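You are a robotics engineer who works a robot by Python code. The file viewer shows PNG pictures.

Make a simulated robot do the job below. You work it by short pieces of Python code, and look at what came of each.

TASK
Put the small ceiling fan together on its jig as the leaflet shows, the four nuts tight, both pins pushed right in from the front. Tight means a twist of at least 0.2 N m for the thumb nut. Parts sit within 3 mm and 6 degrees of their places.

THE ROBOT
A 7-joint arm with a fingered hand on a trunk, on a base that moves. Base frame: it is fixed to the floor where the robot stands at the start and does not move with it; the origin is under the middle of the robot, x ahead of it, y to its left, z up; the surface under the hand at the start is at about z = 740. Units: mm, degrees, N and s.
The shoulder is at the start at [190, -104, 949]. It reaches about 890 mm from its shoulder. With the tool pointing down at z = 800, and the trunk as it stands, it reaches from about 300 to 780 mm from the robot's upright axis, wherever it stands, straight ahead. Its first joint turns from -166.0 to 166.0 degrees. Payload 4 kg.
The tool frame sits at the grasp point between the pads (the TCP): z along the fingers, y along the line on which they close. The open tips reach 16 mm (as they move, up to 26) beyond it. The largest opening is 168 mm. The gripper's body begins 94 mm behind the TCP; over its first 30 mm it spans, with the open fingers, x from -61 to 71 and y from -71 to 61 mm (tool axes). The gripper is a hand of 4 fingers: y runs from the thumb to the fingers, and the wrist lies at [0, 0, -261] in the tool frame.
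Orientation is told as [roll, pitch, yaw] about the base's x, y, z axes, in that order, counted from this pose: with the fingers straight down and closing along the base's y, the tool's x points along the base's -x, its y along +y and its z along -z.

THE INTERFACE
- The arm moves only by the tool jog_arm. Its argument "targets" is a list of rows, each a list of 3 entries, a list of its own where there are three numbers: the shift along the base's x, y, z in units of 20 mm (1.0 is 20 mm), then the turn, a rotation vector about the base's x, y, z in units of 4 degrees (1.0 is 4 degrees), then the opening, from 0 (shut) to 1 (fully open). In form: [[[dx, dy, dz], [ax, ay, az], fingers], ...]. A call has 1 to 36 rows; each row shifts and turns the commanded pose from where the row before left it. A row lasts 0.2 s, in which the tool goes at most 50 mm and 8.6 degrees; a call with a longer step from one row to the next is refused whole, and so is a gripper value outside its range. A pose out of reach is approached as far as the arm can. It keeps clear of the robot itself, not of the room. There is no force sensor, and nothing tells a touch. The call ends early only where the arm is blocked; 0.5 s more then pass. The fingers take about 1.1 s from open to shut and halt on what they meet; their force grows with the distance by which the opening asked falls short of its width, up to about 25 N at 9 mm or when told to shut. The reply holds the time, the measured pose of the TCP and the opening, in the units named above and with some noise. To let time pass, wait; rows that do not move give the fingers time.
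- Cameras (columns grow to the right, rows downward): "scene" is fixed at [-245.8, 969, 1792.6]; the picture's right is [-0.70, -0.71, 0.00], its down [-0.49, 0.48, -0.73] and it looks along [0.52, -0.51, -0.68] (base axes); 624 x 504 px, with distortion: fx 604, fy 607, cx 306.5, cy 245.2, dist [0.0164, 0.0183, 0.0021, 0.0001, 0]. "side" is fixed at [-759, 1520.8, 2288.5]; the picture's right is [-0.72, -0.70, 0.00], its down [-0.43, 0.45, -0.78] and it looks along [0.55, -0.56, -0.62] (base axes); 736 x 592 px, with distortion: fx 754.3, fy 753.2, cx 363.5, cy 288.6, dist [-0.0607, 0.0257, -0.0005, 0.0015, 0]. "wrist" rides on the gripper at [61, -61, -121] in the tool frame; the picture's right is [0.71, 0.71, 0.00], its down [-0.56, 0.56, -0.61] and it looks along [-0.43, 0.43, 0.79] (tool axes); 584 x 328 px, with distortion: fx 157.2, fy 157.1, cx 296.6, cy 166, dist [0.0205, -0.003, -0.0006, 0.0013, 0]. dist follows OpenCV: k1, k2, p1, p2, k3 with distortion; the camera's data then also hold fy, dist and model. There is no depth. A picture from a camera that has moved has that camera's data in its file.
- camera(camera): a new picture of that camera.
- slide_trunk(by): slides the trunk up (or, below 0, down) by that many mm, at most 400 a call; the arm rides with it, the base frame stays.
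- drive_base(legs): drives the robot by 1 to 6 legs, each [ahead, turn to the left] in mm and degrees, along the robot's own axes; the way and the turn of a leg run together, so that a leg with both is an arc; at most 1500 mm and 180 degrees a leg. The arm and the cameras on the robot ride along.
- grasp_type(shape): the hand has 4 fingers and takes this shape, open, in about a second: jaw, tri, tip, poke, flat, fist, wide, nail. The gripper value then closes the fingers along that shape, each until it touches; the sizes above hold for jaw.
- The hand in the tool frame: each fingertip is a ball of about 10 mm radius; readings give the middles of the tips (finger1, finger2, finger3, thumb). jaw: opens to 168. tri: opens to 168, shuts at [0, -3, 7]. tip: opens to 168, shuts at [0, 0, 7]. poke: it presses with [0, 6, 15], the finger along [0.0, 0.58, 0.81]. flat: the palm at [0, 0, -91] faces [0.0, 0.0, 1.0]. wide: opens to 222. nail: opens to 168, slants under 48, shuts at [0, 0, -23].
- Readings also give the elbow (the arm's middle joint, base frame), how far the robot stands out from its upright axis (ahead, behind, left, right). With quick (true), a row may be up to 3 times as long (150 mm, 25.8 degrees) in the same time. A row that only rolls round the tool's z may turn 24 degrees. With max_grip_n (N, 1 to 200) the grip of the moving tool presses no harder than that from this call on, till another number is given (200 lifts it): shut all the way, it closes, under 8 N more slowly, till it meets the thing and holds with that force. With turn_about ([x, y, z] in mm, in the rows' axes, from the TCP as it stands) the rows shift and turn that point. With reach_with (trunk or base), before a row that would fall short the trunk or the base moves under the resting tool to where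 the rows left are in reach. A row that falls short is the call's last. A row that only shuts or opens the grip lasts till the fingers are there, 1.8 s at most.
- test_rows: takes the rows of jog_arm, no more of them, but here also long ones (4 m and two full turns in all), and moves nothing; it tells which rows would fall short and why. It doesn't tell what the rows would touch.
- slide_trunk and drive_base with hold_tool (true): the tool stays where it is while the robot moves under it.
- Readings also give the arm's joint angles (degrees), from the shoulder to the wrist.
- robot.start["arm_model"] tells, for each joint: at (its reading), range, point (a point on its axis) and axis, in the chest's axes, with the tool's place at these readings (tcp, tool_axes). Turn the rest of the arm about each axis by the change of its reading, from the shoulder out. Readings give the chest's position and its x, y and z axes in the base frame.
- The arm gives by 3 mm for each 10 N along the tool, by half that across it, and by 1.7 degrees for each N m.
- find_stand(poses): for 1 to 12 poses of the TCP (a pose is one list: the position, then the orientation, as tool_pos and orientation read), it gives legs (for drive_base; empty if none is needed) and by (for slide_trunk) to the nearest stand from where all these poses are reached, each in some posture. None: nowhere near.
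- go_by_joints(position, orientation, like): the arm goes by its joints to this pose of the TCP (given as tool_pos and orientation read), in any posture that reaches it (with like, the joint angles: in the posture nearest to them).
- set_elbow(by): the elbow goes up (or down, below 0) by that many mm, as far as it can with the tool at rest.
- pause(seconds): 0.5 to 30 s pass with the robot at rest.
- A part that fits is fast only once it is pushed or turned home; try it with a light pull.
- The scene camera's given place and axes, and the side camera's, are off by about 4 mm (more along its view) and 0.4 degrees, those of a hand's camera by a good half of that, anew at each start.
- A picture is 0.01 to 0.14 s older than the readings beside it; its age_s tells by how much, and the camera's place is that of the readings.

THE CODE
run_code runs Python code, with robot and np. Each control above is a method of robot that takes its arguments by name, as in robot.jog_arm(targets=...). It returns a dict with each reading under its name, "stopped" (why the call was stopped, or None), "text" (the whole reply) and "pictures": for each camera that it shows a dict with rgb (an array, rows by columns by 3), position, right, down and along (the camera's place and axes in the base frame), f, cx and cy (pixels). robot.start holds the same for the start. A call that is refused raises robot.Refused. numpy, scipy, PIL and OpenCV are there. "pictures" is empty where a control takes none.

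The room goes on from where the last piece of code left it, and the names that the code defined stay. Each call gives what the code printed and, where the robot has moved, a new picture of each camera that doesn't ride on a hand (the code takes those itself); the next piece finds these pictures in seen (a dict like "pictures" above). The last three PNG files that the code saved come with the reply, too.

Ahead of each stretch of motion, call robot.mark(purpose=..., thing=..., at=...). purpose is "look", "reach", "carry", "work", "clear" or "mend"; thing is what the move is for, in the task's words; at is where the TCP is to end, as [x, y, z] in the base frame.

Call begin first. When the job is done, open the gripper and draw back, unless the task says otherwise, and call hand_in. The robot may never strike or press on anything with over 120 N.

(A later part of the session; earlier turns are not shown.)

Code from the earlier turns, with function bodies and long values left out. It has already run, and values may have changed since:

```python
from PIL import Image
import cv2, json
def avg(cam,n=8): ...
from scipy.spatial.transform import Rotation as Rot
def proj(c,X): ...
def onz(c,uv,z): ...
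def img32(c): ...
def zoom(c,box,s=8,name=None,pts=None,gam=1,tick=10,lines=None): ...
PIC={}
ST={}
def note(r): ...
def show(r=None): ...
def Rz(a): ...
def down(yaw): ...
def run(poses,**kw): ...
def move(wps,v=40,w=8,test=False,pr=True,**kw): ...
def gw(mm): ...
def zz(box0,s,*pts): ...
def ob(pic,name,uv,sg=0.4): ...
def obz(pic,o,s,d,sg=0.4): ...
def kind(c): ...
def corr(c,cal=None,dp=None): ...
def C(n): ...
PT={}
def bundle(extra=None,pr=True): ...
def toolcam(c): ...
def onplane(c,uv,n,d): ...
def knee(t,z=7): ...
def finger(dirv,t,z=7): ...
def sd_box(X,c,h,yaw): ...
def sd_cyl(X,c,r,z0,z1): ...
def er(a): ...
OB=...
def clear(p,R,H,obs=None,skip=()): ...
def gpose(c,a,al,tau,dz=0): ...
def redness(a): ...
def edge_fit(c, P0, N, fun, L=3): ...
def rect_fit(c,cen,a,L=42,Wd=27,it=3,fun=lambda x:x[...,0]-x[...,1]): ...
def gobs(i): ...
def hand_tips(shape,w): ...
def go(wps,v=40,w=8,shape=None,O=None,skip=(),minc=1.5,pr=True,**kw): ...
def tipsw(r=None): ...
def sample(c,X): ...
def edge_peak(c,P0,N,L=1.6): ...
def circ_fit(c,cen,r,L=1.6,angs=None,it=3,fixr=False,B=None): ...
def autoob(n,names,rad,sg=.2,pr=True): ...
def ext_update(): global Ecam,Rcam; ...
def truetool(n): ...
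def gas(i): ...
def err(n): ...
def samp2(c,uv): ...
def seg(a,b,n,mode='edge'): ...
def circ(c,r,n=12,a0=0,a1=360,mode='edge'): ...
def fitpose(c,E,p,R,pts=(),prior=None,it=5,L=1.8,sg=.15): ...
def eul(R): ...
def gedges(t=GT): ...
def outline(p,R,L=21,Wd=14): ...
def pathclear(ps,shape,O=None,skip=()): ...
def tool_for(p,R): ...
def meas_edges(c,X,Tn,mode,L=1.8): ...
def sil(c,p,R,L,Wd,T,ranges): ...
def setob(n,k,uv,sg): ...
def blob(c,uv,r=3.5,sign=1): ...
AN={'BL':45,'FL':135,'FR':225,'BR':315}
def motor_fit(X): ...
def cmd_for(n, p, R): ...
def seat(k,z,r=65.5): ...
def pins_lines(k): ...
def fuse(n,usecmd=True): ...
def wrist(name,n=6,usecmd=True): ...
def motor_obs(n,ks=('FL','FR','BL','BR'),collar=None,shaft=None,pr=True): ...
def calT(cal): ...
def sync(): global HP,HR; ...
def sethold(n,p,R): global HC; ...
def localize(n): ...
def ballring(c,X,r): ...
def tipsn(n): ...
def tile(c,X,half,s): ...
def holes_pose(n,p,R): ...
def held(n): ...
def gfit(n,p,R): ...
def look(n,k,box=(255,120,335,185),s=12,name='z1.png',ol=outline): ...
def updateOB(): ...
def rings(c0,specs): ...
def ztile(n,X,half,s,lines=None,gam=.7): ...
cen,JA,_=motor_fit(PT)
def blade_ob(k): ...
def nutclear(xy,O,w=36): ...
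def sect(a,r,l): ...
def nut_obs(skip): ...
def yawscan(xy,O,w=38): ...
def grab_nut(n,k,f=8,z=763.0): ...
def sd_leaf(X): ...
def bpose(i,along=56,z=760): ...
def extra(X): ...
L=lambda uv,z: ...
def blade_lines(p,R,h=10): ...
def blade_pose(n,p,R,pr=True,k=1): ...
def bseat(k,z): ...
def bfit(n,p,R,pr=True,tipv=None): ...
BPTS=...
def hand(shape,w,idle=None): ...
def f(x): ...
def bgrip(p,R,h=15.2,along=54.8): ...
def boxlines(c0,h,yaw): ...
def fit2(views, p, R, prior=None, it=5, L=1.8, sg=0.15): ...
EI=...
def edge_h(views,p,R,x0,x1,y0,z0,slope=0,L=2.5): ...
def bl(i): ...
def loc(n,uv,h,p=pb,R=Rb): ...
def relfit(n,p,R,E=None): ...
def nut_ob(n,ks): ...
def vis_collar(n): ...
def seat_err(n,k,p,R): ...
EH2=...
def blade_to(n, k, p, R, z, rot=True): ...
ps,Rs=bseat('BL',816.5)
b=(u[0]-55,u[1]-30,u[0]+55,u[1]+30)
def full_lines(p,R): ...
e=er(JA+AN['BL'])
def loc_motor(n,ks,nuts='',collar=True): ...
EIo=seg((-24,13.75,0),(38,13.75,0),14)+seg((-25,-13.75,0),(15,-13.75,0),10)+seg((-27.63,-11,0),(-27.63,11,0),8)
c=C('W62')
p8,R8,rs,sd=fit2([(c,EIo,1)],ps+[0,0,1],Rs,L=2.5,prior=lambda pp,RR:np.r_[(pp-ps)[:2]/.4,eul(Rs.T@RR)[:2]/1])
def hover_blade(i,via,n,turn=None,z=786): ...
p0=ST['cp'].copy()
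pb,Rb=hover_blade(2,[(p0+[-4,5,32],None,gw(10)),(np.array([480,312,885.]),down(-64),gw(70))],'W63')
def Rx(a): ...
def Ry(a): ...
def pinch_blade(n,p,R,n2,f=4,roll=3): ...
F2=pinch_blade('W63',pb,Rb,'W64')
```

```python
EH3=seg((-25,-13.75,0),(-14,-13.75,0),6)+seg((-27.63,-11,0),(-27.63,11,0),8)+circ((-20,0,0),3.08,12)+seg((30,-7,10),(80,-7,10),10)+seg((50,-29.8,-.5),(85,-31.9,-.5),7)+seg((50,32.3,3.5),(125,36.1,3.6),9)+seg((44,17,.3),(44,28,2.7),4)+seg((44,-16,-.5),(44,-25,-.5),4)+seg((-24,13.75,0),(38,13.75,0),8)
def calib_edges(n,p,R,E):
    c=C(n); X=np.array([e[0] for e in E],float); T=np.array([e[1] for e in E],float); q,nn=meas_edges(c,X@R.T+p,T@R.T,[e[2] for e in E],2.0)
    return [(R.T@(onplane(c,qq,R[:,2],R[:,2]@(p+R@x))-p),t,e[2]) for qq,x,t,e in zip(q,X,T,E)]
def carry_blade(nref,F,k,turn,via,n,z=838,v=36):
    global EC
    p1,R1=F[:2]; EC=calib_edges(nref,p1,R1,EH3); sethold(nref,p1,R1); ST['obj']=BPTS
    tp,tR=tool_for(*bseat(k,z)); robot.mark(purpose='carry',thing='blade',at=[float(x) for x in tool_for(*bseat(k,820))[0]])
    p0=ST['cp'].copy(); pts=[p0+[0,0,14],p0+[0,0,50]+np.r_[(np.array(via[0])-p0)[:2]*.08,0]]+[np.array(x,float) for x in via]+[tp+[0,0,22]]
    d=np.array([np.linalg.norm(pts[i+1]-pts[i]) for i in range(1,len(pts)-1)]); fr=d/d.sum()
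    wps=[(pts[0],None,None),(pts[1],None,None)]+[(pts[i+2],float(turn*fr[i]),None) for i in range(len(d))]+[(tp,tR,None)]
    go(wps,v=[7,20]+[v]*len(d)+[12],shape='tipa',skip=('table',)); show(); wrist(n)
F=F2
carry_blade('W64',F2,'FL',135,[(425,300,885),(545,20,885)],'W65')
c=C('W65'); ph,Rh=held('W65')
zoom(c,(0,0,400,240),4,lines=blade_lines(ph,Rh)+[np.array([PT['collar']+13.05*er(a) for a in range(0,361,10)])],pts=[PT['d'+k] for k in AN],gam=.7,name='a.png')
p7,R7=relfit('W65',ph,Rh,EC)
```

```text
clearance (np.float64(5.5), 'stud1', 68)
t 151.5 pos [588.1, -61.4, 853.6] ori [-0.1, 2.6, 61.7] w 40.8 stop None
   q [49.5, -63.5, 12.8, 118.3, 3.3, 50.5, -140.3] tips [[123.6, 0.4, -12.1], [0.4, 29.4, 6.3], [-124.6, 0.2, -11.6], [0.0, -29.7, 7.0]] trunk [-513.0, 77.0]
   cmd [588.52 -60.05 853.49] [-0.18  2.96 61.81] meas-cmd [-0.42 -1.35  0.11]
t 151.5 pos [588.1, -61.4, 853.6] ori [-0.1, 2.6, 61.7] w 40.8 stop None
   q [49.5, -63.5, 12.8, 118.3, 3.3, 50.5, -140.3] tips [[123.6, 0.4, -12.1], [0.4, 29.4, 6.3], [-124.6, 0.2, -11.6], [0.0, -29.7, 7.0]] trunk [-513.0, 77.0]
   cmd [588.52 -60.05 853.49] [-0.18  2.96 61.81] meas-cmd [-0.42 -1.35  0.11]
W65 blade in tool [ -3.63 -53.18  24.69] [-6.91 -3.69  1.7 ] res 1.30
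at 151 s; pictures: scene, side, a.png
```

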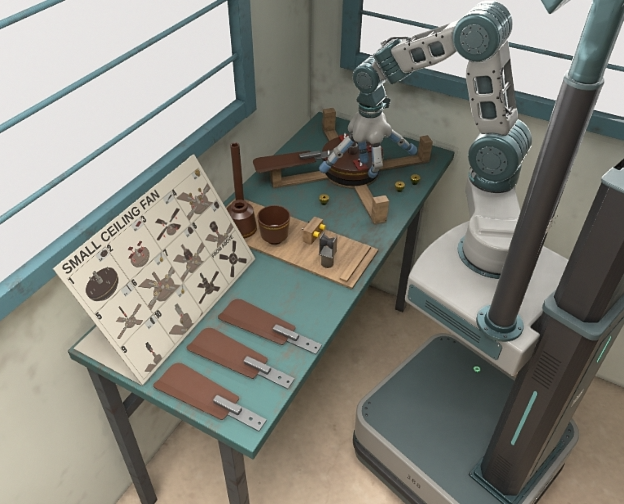

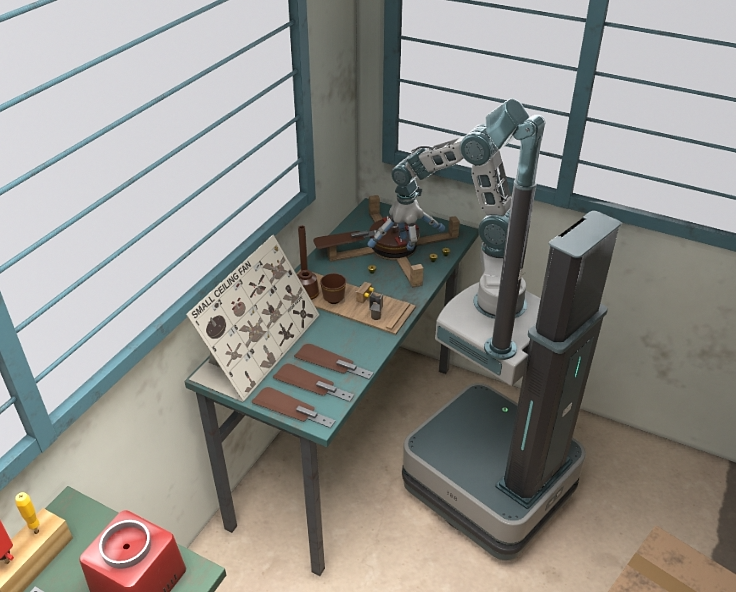

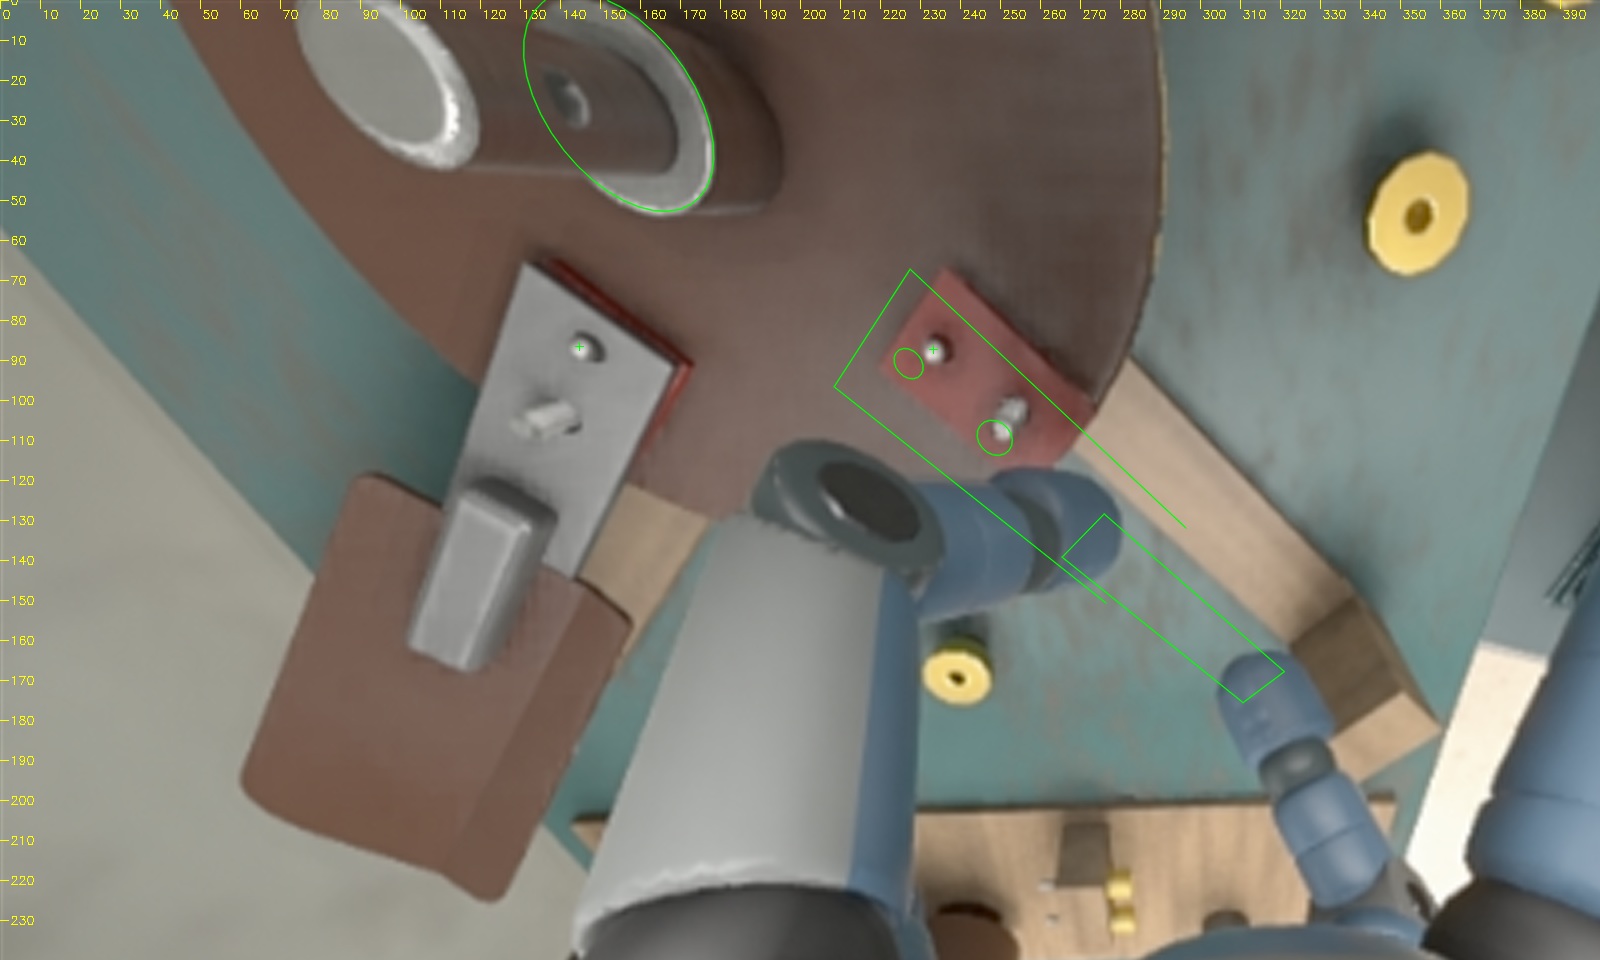

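```python
ST['obj']=None; ST['held']=None
PIC['S18']=avg('scene',10); pb,Rb=bl(2)
b2=(205,290,335,400)
Image.fromarray(np.hstack([zoom(C('S10'),b2,7,gam=.8),zoom(C('S18'),b2,7,gam=.8)])).save('a.png')
for n in('S10','S18'):
    p,R,rs,sd=fit2([(C(n),EI+circ((-20,0,0),3.08,12),1)],pb,Rb,prior=lambda pp,RR:np.r_[(pp[2]-745.9)/.02,eul(RR)[:2]/.02]); print(n,p,eul(R))
# rib height from the seated blade, seen from the side
motor_obs('W65',ks=('FL','BL'),collar=vis_collar('W65')); nut_ob('W65','BC'); localize('W65')
ps,Rs=bseat('BL',817.5); Rs=Rs@Rz(.9)
zoom(C('W65'),(90,55,180,180),9,lines=blade_lines(ps,Rs)+[np.array([[25,7,0],[84.5,7,0],[84.5,7,10]])@Rs.T+ps,np.array([[25,-7,0],[25,7,0],[25,7,10]])@Rs.T+ps],gam=.8,name='b.png');
```

```text
S10 [333.54 410.87 745.9 ] [ 0.    0.   17.46]
S18 [333.74 410.56 745.9 ] [ 0.    0.   17.26]
W65 [('FL', array([-0.15,  0.94])), ('BL', array([0.09, 0.99])), ('collar', array([0.15, 0.43]), np.float64(0.17))]
  nut B [-0.19  0.51] 13.09 0.21
  nut C [-0.3   1.68] 13.43 0.29
W65 dp [ 0.08 -0.39 -0.42  0.03  0.01  0.01] res [ 0.1 -0.2 -0.2 -0.2  0.   0.2  0.1 -0.  -0.1 -0.4] err [ 0.1  -0.91 -0.6 ]
at 151 s; pictures: a.png, b.png
```

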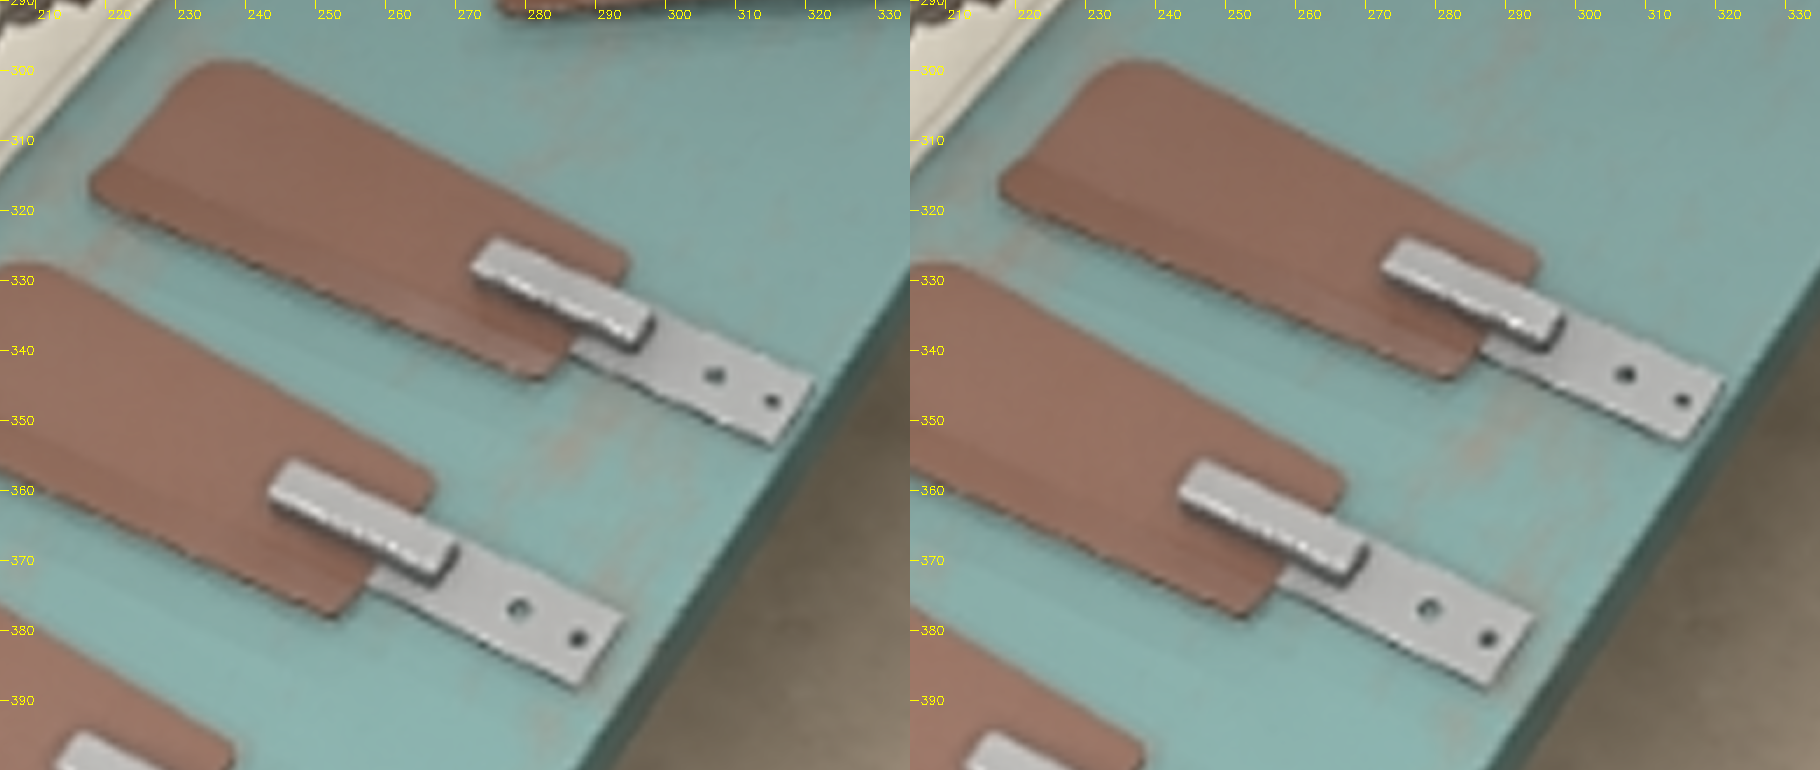

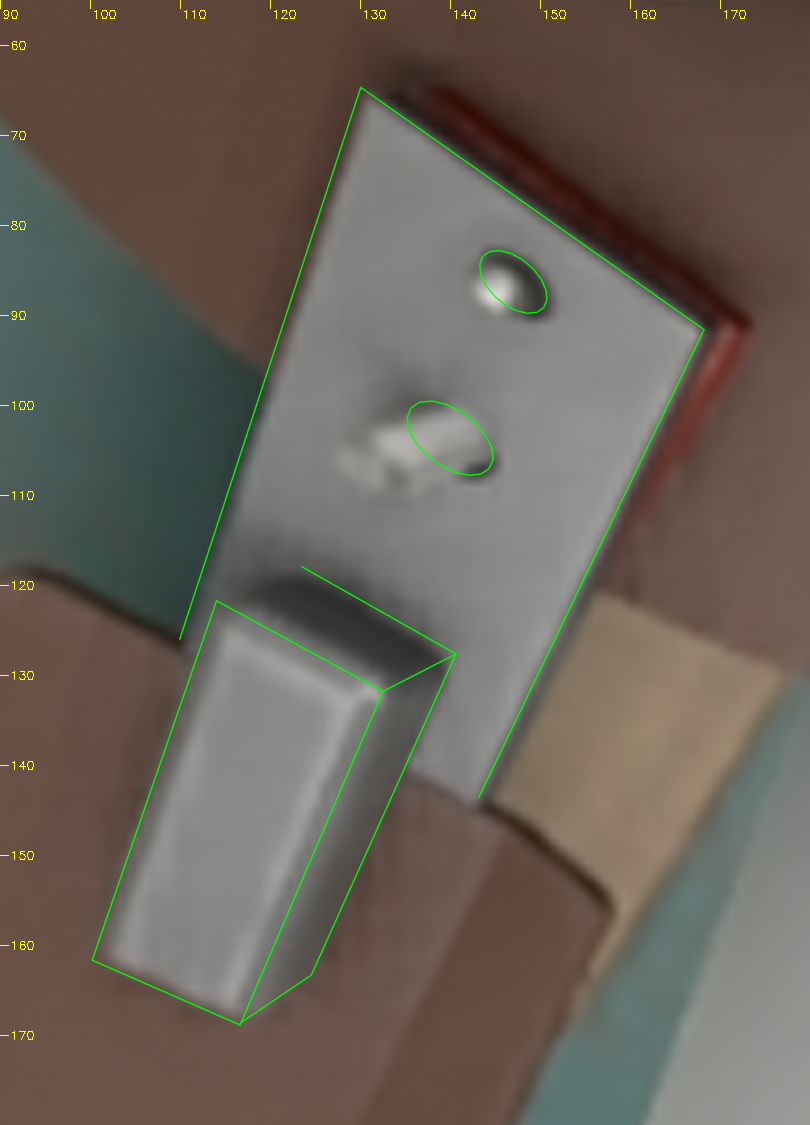

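```python
pc=PIC['W64']['cmd'][0]+[0,0,-1.0]+0.8*er(106.6); cR=PIC['W64']['cmd'][1]
robot.mark(purpose='mend',thing='blade',at=[float(x) for x in pc])
p0=ST['cp'].copy()
go([(p0+[-8,15,25],-5,gw(50)),((440,290,885),-95,gw(70)),(pc+[6,-14,62],-33,None),(pc+[0,0,22],cR,None),(pc+[0,0,5],None,None),(pc,None,None)],v=[20,44,44,25,12,3],w=8.3,shape='tipa',minc=-4); show()
run([(pc,cR,gw(40))],max_grip_n=10); show(); note(robot.pause(seconds=1.2)); show(); ST['held']=58
def ref_blade(n2,p,R):
    wrist(n2); c=C(n2)
    p1,R1,rs,sd=fit2([(c,EH2,1)],p,R,L=2.5,prior=lambda pp,RR:np.r_[(pp[2]-745.9)/.02,eul(RR)[:2]/.02]); pt,Rt=truetool(n2)
    print('flat fit',p1,eul(R1),rs,'in tool',Rt.T@(p1-pt),'err',err(n2),'tips',(tipsn(n2)[[1,3]]-p1)@R1)
    p2,R2=relfit(n2,p1,R1); print('free fit',p2,eul(R2))
    zoom(c,(190,50,400,240),5,lines=blade_lines(p1,R1),gam=.7,name='a.png')
    return p1,R1,p2,R2
F2=ref_blade('W66',pb,Rb)
```

```text
clearance (np.float64(-1.3), 'table', 66)
t 156.5 pos [386.8, 425.4, 761.8] ori [-0.1, 3.0, -73.3] w 69.6 stop None
   q [-4.5, -76.2, 38.1, 101.0, -1.7, 38.3, 65.2] tips [[123.6, 0.4, -12.1], [-0.4, 43.6, 7.1], [-124.6, 0.2, -11.6], [0.8, -44.2, 6.8]] trunk [-513.0, 77.0]
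   cmd [386.66 425.86 760.41] [  0.     3.   -73.39] meas-cmd [ 0.14 -0.46  1.39]
t 156.5 pos [386.8, 425.4, 761.8] ori [-0.1, 3.0, -73.3] w 69.6 stop None
   q [-4.5, -76.2, 38.1, 101.0, -1.7, 38.3, 65.2] tips [[123.6, 0.4, -12.1], [-0.4, 43.6, 7.1], [-124.6, 0.2, -11.6], [0.8, -44.2, 6.8]] trunk [-513.0, 77.0]
   cmd [386.66 425.86 760.41] [  0.     3.   -73.39] meas-cmd [ 0.14 -0.46  1.39]
t 157.3 pos [386.8, 425.4, 761.7] ori [-0.1, 2.9, -73.5] w 58.1 stop None
   q [-4.5, -76.2, 38.1, 101.0, -1.7, 38.3, 65.2] tips [[122.1, 0.0, -11.1], [-0.4, 38.4, 6.1], [-122.2, 0.4, -10.8], [0.0, -37.9, 6.0]] trunk [-513.0, 77.0]
   cmd [386.66 425.86 760.41] [  0.     3.   -73.39] meas-cmd [ 0.14 -0.46  1.29]
t 158.5 pos [386.8, 425.4, 761.4] ori [0.0, 3.0, -73.3] w 58.8 stop None
   q [-4.5, -76.3, 38.1, 101.1, -1.7, 38.1, 65.2] tips [[101.0, -0.7, 2.2], [-0.4, 38.4, 6.1], [-98.6, 0.2, 3.7], [0.0, -37.2, 5.0]] trunk [-513.0, 77.0]
   cmd [386.66 425.86 760.41] [  0.     3.   -73.39] meas-cmd [ 0.14 -0.46  0.99]
flat fit [334.58 410.73 745.9 ] [-0.   -0.   16.44] 0.22848580776365593 in tool [ -0.31 -54.37  14.96] err [ 0.15 -0.01  0.46] tips [[92.77 -0.21  8.86]
 [17.17 -0.15  9.96]]
W66 blade in tool [ -0.18 -54.24  14.61] [-2.77  1.23 -0.89] res 0.26
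free fit [334.67 410.87 746.26] [ 0.22  1.26 15.83]
at 158 s; pictures: scene, side, a.png
```

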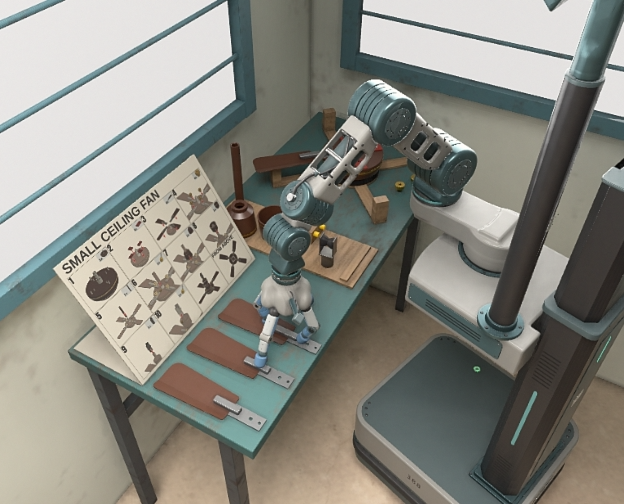

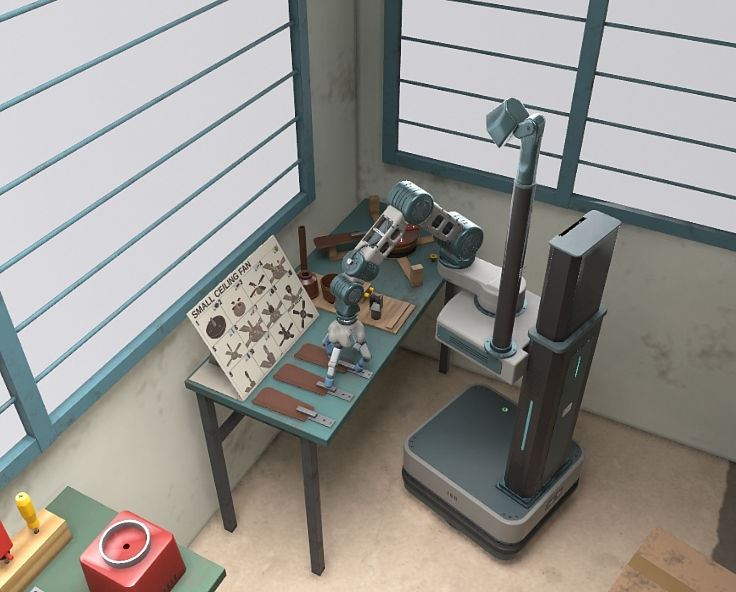

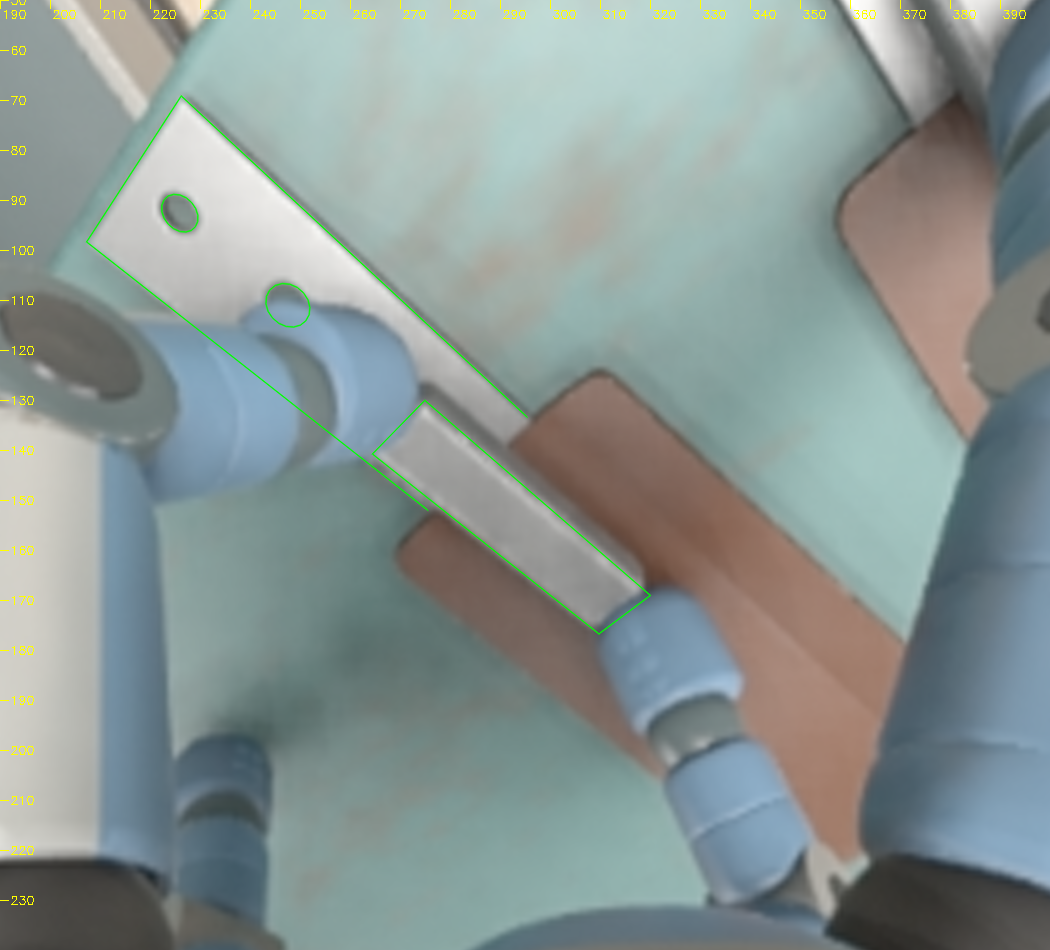

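```python
EC=calib_edges('W66',F2[0],F2[1],EH3); sethold('W66',F2[0],F2[1])
robot.mark(purpose='carry',thing='blade',at=[float(x) for x in tool_for(*bseat('FL',820))[0]])
go([(ST['cp']+[0,0,12],None,None)],v=4,pr=False); show()
wrist('W67'); relfit('W66',F2[0],F2[1],EC); p7,R7=relfit('W67',*held('W67'),EC)
note(robot.pause(seconds=1.0)); show(); wrist('W68'); p7,R7=relfit('W68',*held('W68'),EC)
t=[zoom(C(n),(200,60,350,200),4,gam=.8) for n in('W66','W67','W68')]; Image.fromarray(np.hstack(t)).save('a.png')
```

```text
t 159.5 pos [387.5, 425.2, 772.4] ori [0.1, 2.8, -73.5] w 58.6 stop None
   q [-4.5, -76.2, 36.4, 101.2, -1.5, 39.8, 65.1] tips [[99.5, 0.3, 4.2], [-0.4, 38.4, 6.1], [-98.6, 0.2, 4.9], [0.0, -37.2, 5.0]] trunk [-513.0, 77.0]
   cmd [386.66 425.86 772.41] [  0.     3.   -73.39] meas-cmd [ 0.84 -0.66 -0.01]
W66 blade in tool [ -0.31 -54.37  14.96] [-2.97 -0.   -0.21] res 0.02
W67 blade in tool [  0.02 -54.3   14.36] [-1.85  0.23 -0.17] res 0.27
t 160.5 pos [387.2, 425.0, 772.1] ori [0.0, 2.8, -73.5] w 58.6 stop None
   q [-4.5, -76.2, 36.5, 101.2, -1.5, 39.8, 65.2] tips [[99.5, 0.3, 4.2], [-0.4, 38.4, 6.1], [-98.6, 0.2, 4.9], [0.0, -37.2, 5.0]] trunk [-513.0, 77.0]
   cmd [386.66 425.86 772.41] [  0.     3.   -73.39] meas-cmd [ 0.54 -0.86 -0.31]
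W68 blade in tool [  0.04 -54.3   14.33] [-1.8   0.33 -0.22] res 0.25
at 161 s; pictures: scene, side, a.png
```

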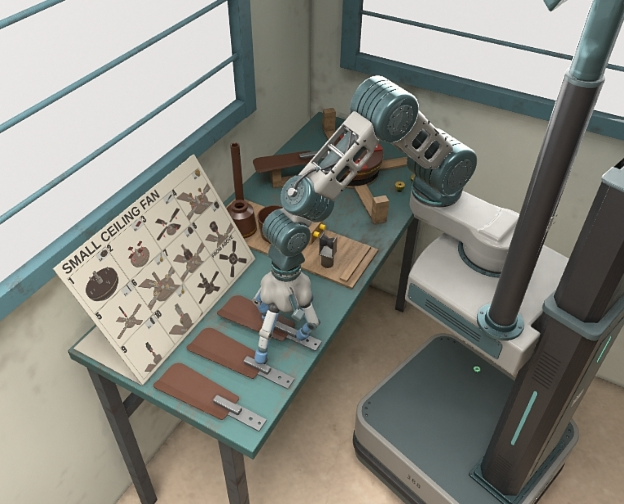

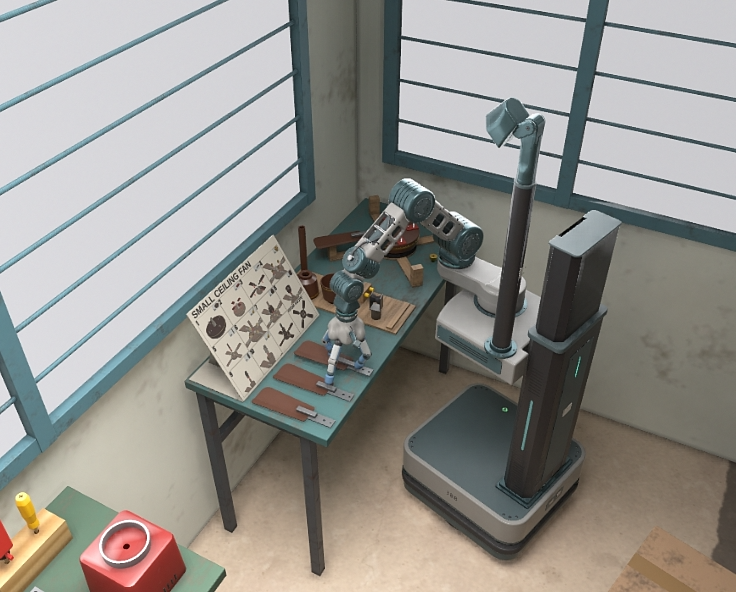

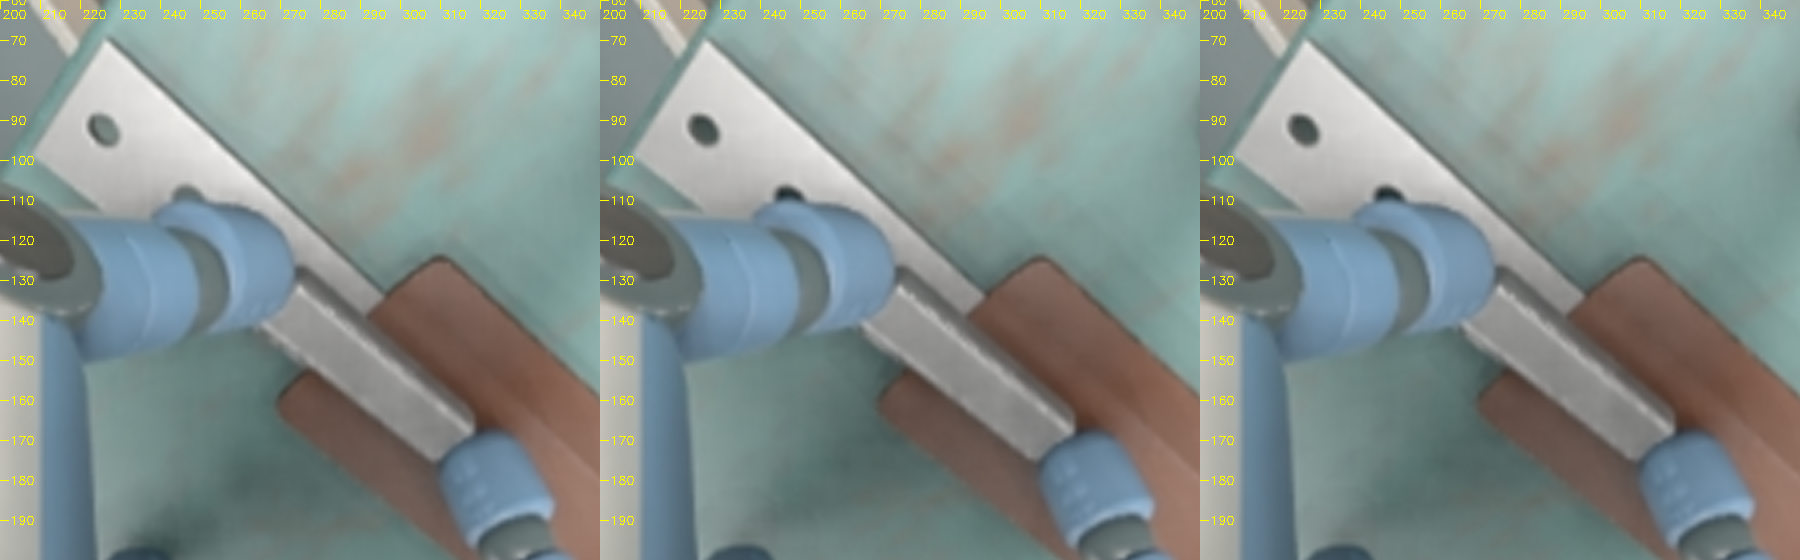

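```python
def carry_blade(k,turn,via,n,z=836,v=34):
    ST['obj']=BPTS
    tp,tR=tool_for(*bseat(k,z))
    p0=ST['cp'].copy(); pts=[p0+[0,0,36]+np.r_[(np.array(via[0])-p0)[:2]*.08,0]]+[np.array(x,float) for x in via]+[tp+[0,0,20]]
    d=np.array([np.linalg.norm(pts[i+1]-pts[i]) for i in range(len(pts)-1)]); fr=d/d.sum()
    wps=[(pts[0],None,None)]+[(pts[i+1],float(turn*fr[i]),None) for i in range(len(d))]+[(tp,tR,None)]
    go(wps,v=[16]+[v]*(len(d)-1)+[24,9],shape='tipc',skip=('table',)); show(); wrist(n)
def check_seat(n,k,ks,nuts):
    loc_motor(n,ks,nuts); p,R=relfit(n,*held(n),EC); seat_err(n,k,p,R)
    c=C(n); Image.fromarray(np.hstack([zoom(c,(200,55,300,145),8,lines=blade_lines(p,R)+pins_lines(k),gam=.7),zoom(c,(200,55,300,145),8,gam=.7)])).save('a.png'); return p,R
carry_blade('FL',135,[(425,300,885),(545,20,885)],'W69')
p7,R7=check_seat('W69','FL',('BL',),'B')
```

```text
clearance (np.float64(3.5), 'stud1', 68)
t 165.7 pos [587.7, -62.7, 851.3] ori [0.0, 3.0, 61.6] w 57.4 stop None
   q [52.6, -67.1, 14.8, 116.8, 3.5, 50.4, -139.8] tips [[97.1, -0.3, 5.3], [0.3, 36.8, 6.2], [-96.6, -0.2, 5.8], [0.0, -37.2, 5.0]] trunk [-513.0, 77.0]
   cmd [587.96 -61.45 850.96] [ 0.01  2.99 61.87] meas-cmd [-0.26 -1.25  0.34]
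t 165.7 pos [587.7, -62.7, 851.3] ori [0.0, 3.0, 61.6] w 57.4 stop None
   q [52.6, -67.1, 14.8, 116.8, 3.5, 50.4, -139.8] tips [[97.1, -0.3, 5.3], [0.3, 36.8, 6.2], [-96.6, -0.2, 5.8], [0.0, -37.2, 5.0]] trunk [-513.0, 77.0]
   cmd [587.96 -61.45 850.96] [ 0.01  2.99 61.87] meas-cmd [-0.26 -1.25  0.34]
W69 [('BL', array([-1.3 ,  1.16])), ('collar', array([1.31, 0.67]), np.float64(0.11))]
  nut B [0.62 0.51] 13.13 0.19
W69 dp [-0.67 -0.49 -0.79  0.02 -0.02  0.03] res [-0.2 -0.5  0.1  0.1  0.1 -0. ] err [-0.45 -1.06 -0.69]
W69 blade in tool [ -0.1  -54.58  14.94] [-1.9   1.13 -0.4 ] res 0.56
  stud hole [-0.32  1.57] dowel hole [-0.32  1.69] z 835.4 eul [ 1.11  1.18 -0.35]
at 166 s; pictures: scene, side, a.png
```

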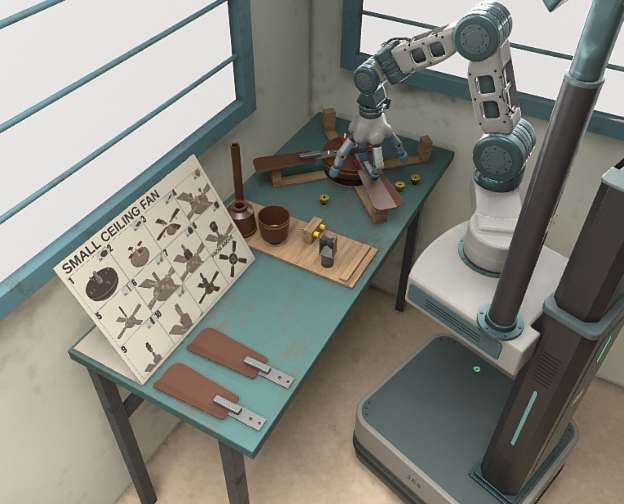

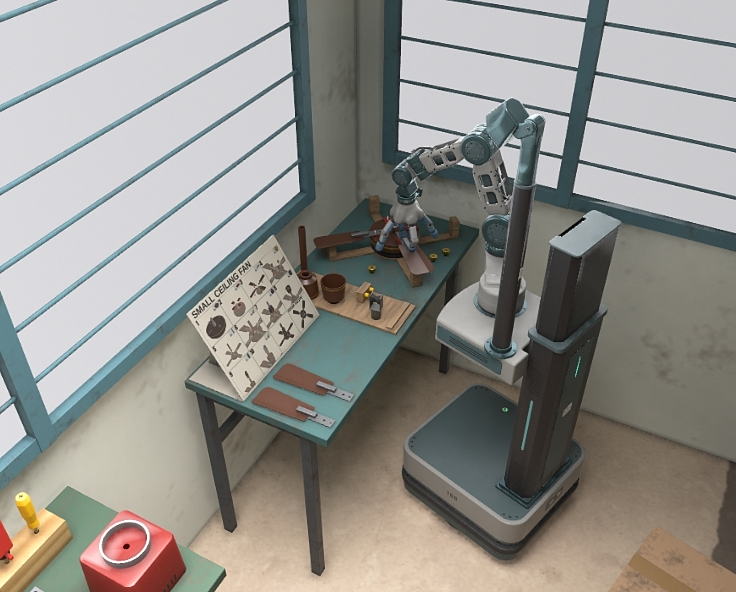

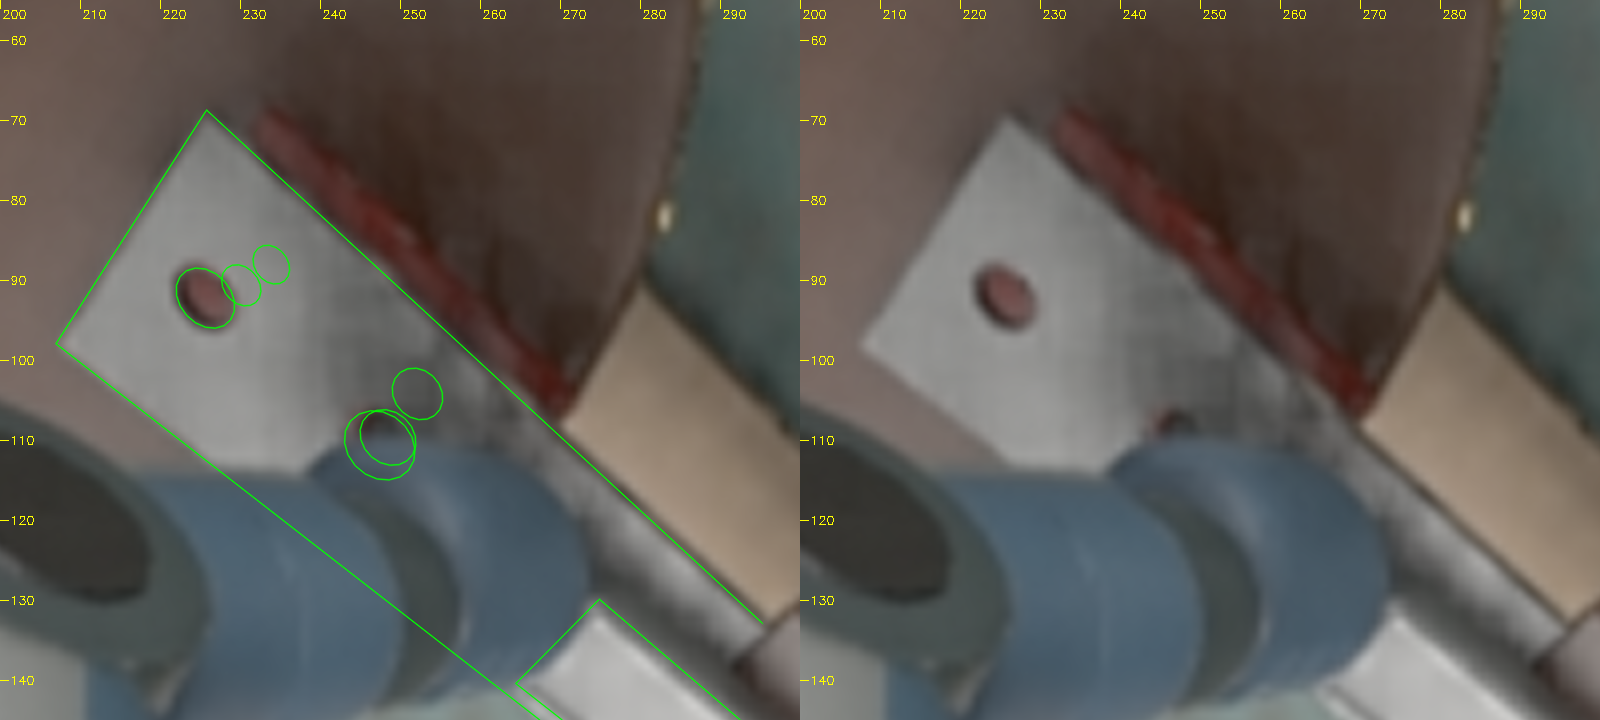

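```python
def gedge(n,k,pr=True):
    ps,Rs=bseat(k,813.3); c=C(n)
    E=seg((-25,15,0),(10,15,0),10,'red'); X=np.array([e[0] for e in E],float); T=np.array([e[1] for e in E],float)
    for it in range(2):
        q,nn=meas_edges(c,X@Rs.T+ps,T@Rs.T,['red']*10,1.6); X=np.array([Rs.T@(onz(c,qq,813.3)-ps) for qq in q])
    print(n,'gasket left edge',np.polyfit(X[:,0],X[:,1],1).round(3),X[:,1].round(1))
gedge('W65','FL'); gedge('W69','FL')
ps,Rs=bseat('FL',813.3)
def oview(n,k,z,s=12):
    ps,Rs=bseat(k,z); c=C(n); xs=np.arange(-36,24,1/s); ys=np.arange(26,-20,-1/s); X,Y=np.meshgrid(xs,ys)
    uv=proj(c,np.stack([X,Y,0*X],-1)@Rs.T+ps).astype(np.float32); a=cv2.remap(img32(c),uv[...,0],uv[...,1],cv2.INTER_CUBIC)
    a=(255*(np.clip(a,0,255)/255)**.7).astype(np.uint8).copy()
    for x in range(-30,24,10): cv2.line(a,(int((x+36)*s),0),(int((x+36)*s),a.shape[0]),(0,255,0),1)
    for y in (-15,0,15): cv2.line(a,(0,int((26-y)*s)),(a.shape[1],int((26-y)*s)),(0,255,0),1)
    return a
Image.fromarray(np.vstack([np.hstack([oview('W65','FL',813.3),oview('W69','FL',813.3)]),np.hstack([oview('W65','FL',821),oview('W69','FL',p7[2])])])).save('a.png')
```

```text
W65 gasket left edge [-0.02 14.94] [15.1 15.1 15.2 15.3 15.1 15.3 15.5 15.5 15.2 13.5]
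W69 gasket left edge [-0.   15.25] [15.1 15.5 14.7 15.7 16.3 14.6 14.5 15.6 15.  15.5]
at 166 s; pictures: a.png
```

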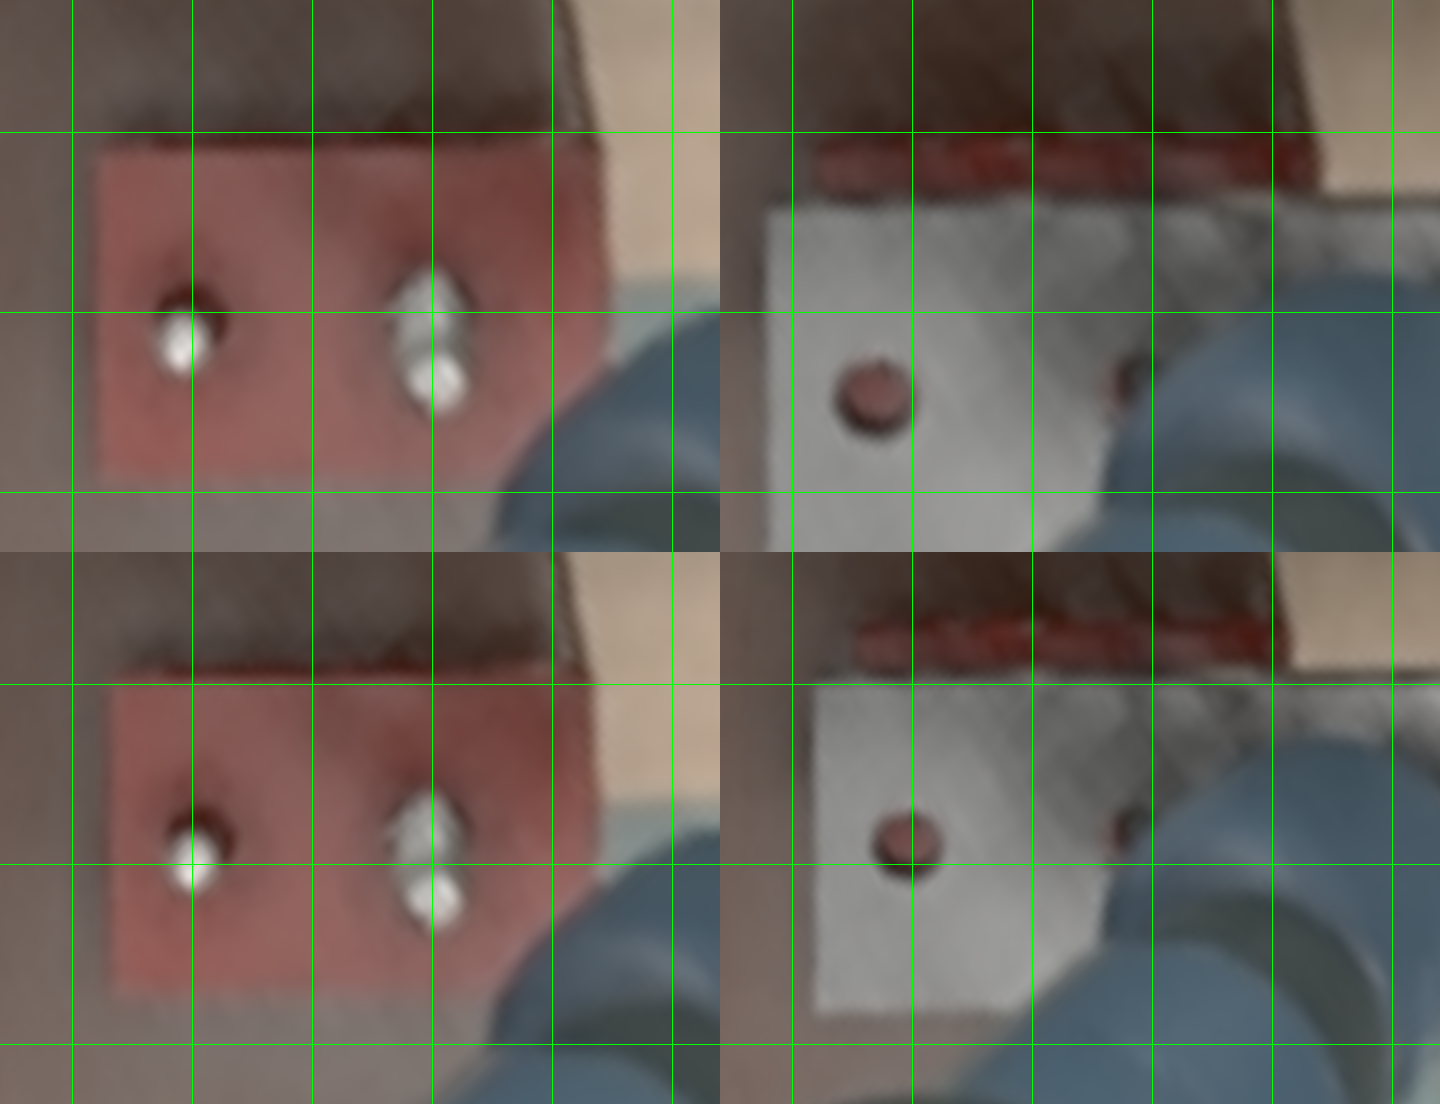

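```python
sethold('W69',p7,R7)
pc,cR=blade_to('W69','FL',p7+0.1*er(JA+135-90),R7,828.3,rot=False); print(pc-ST['cp'])
go([(np.r_[pc[:2],ST['cp'][2]-1],None,None),(pc,None,None)],v=[1.2,2.5],pr=False); show()
wrist('W70'); p7,R7=check_seat('W70','FL',('BL',),'B')
Image.fromarray(np.hstack([oview('W70','FL',p7[2]),oview('W70','FL',821)])).save('b.png')
```

```text
[ 0.44  1.49 -7.24]
t 167.4 pos [587.1, -61.6, 843.8] ori [0.1, 3.0, 61.6] w 47.2 stop None
   q [52.3, -67.0, 15.8, 117.0, 3.3, 49.2, -139.4] tips [[97.1, -0.3, 5.3], [-0.1, 22.3, 1.7], [-96.6, -0.2, 5.8], [0.5, -27.4, 3.7]] trunk [-513.0, 77.0]
   cmd [588.4  -59.96 843.72] [ 0.01  2.99 61.87] meas-cmd [-1.3  -1.64  0.08]
W70 [('BL', array([0.12, 0.57])), ('collar', array([ 0.32, -0.04]), np.float64(0.11))]
  nut B [-0.07 -0.12] 13.14 0.15
W70 dp [-0.04  0.08 -0.35 -0.    0.    0.03] res [-0.5 -0.5  0.1  0.1  0.  -0. ] err [-0.48 -0.4  -0.08]
W70 blade in tool [ -0.13 -55.24  24.59] [-2.02  0.94 -0.67] res 0.85
  stud hole [-0.29 -0.05] dowel hole [-0.28  0.17] z 819.0 eul [ 1.    0.91 -0.63]
at 168 s; pictures: scene, side, a.png, b.png
```

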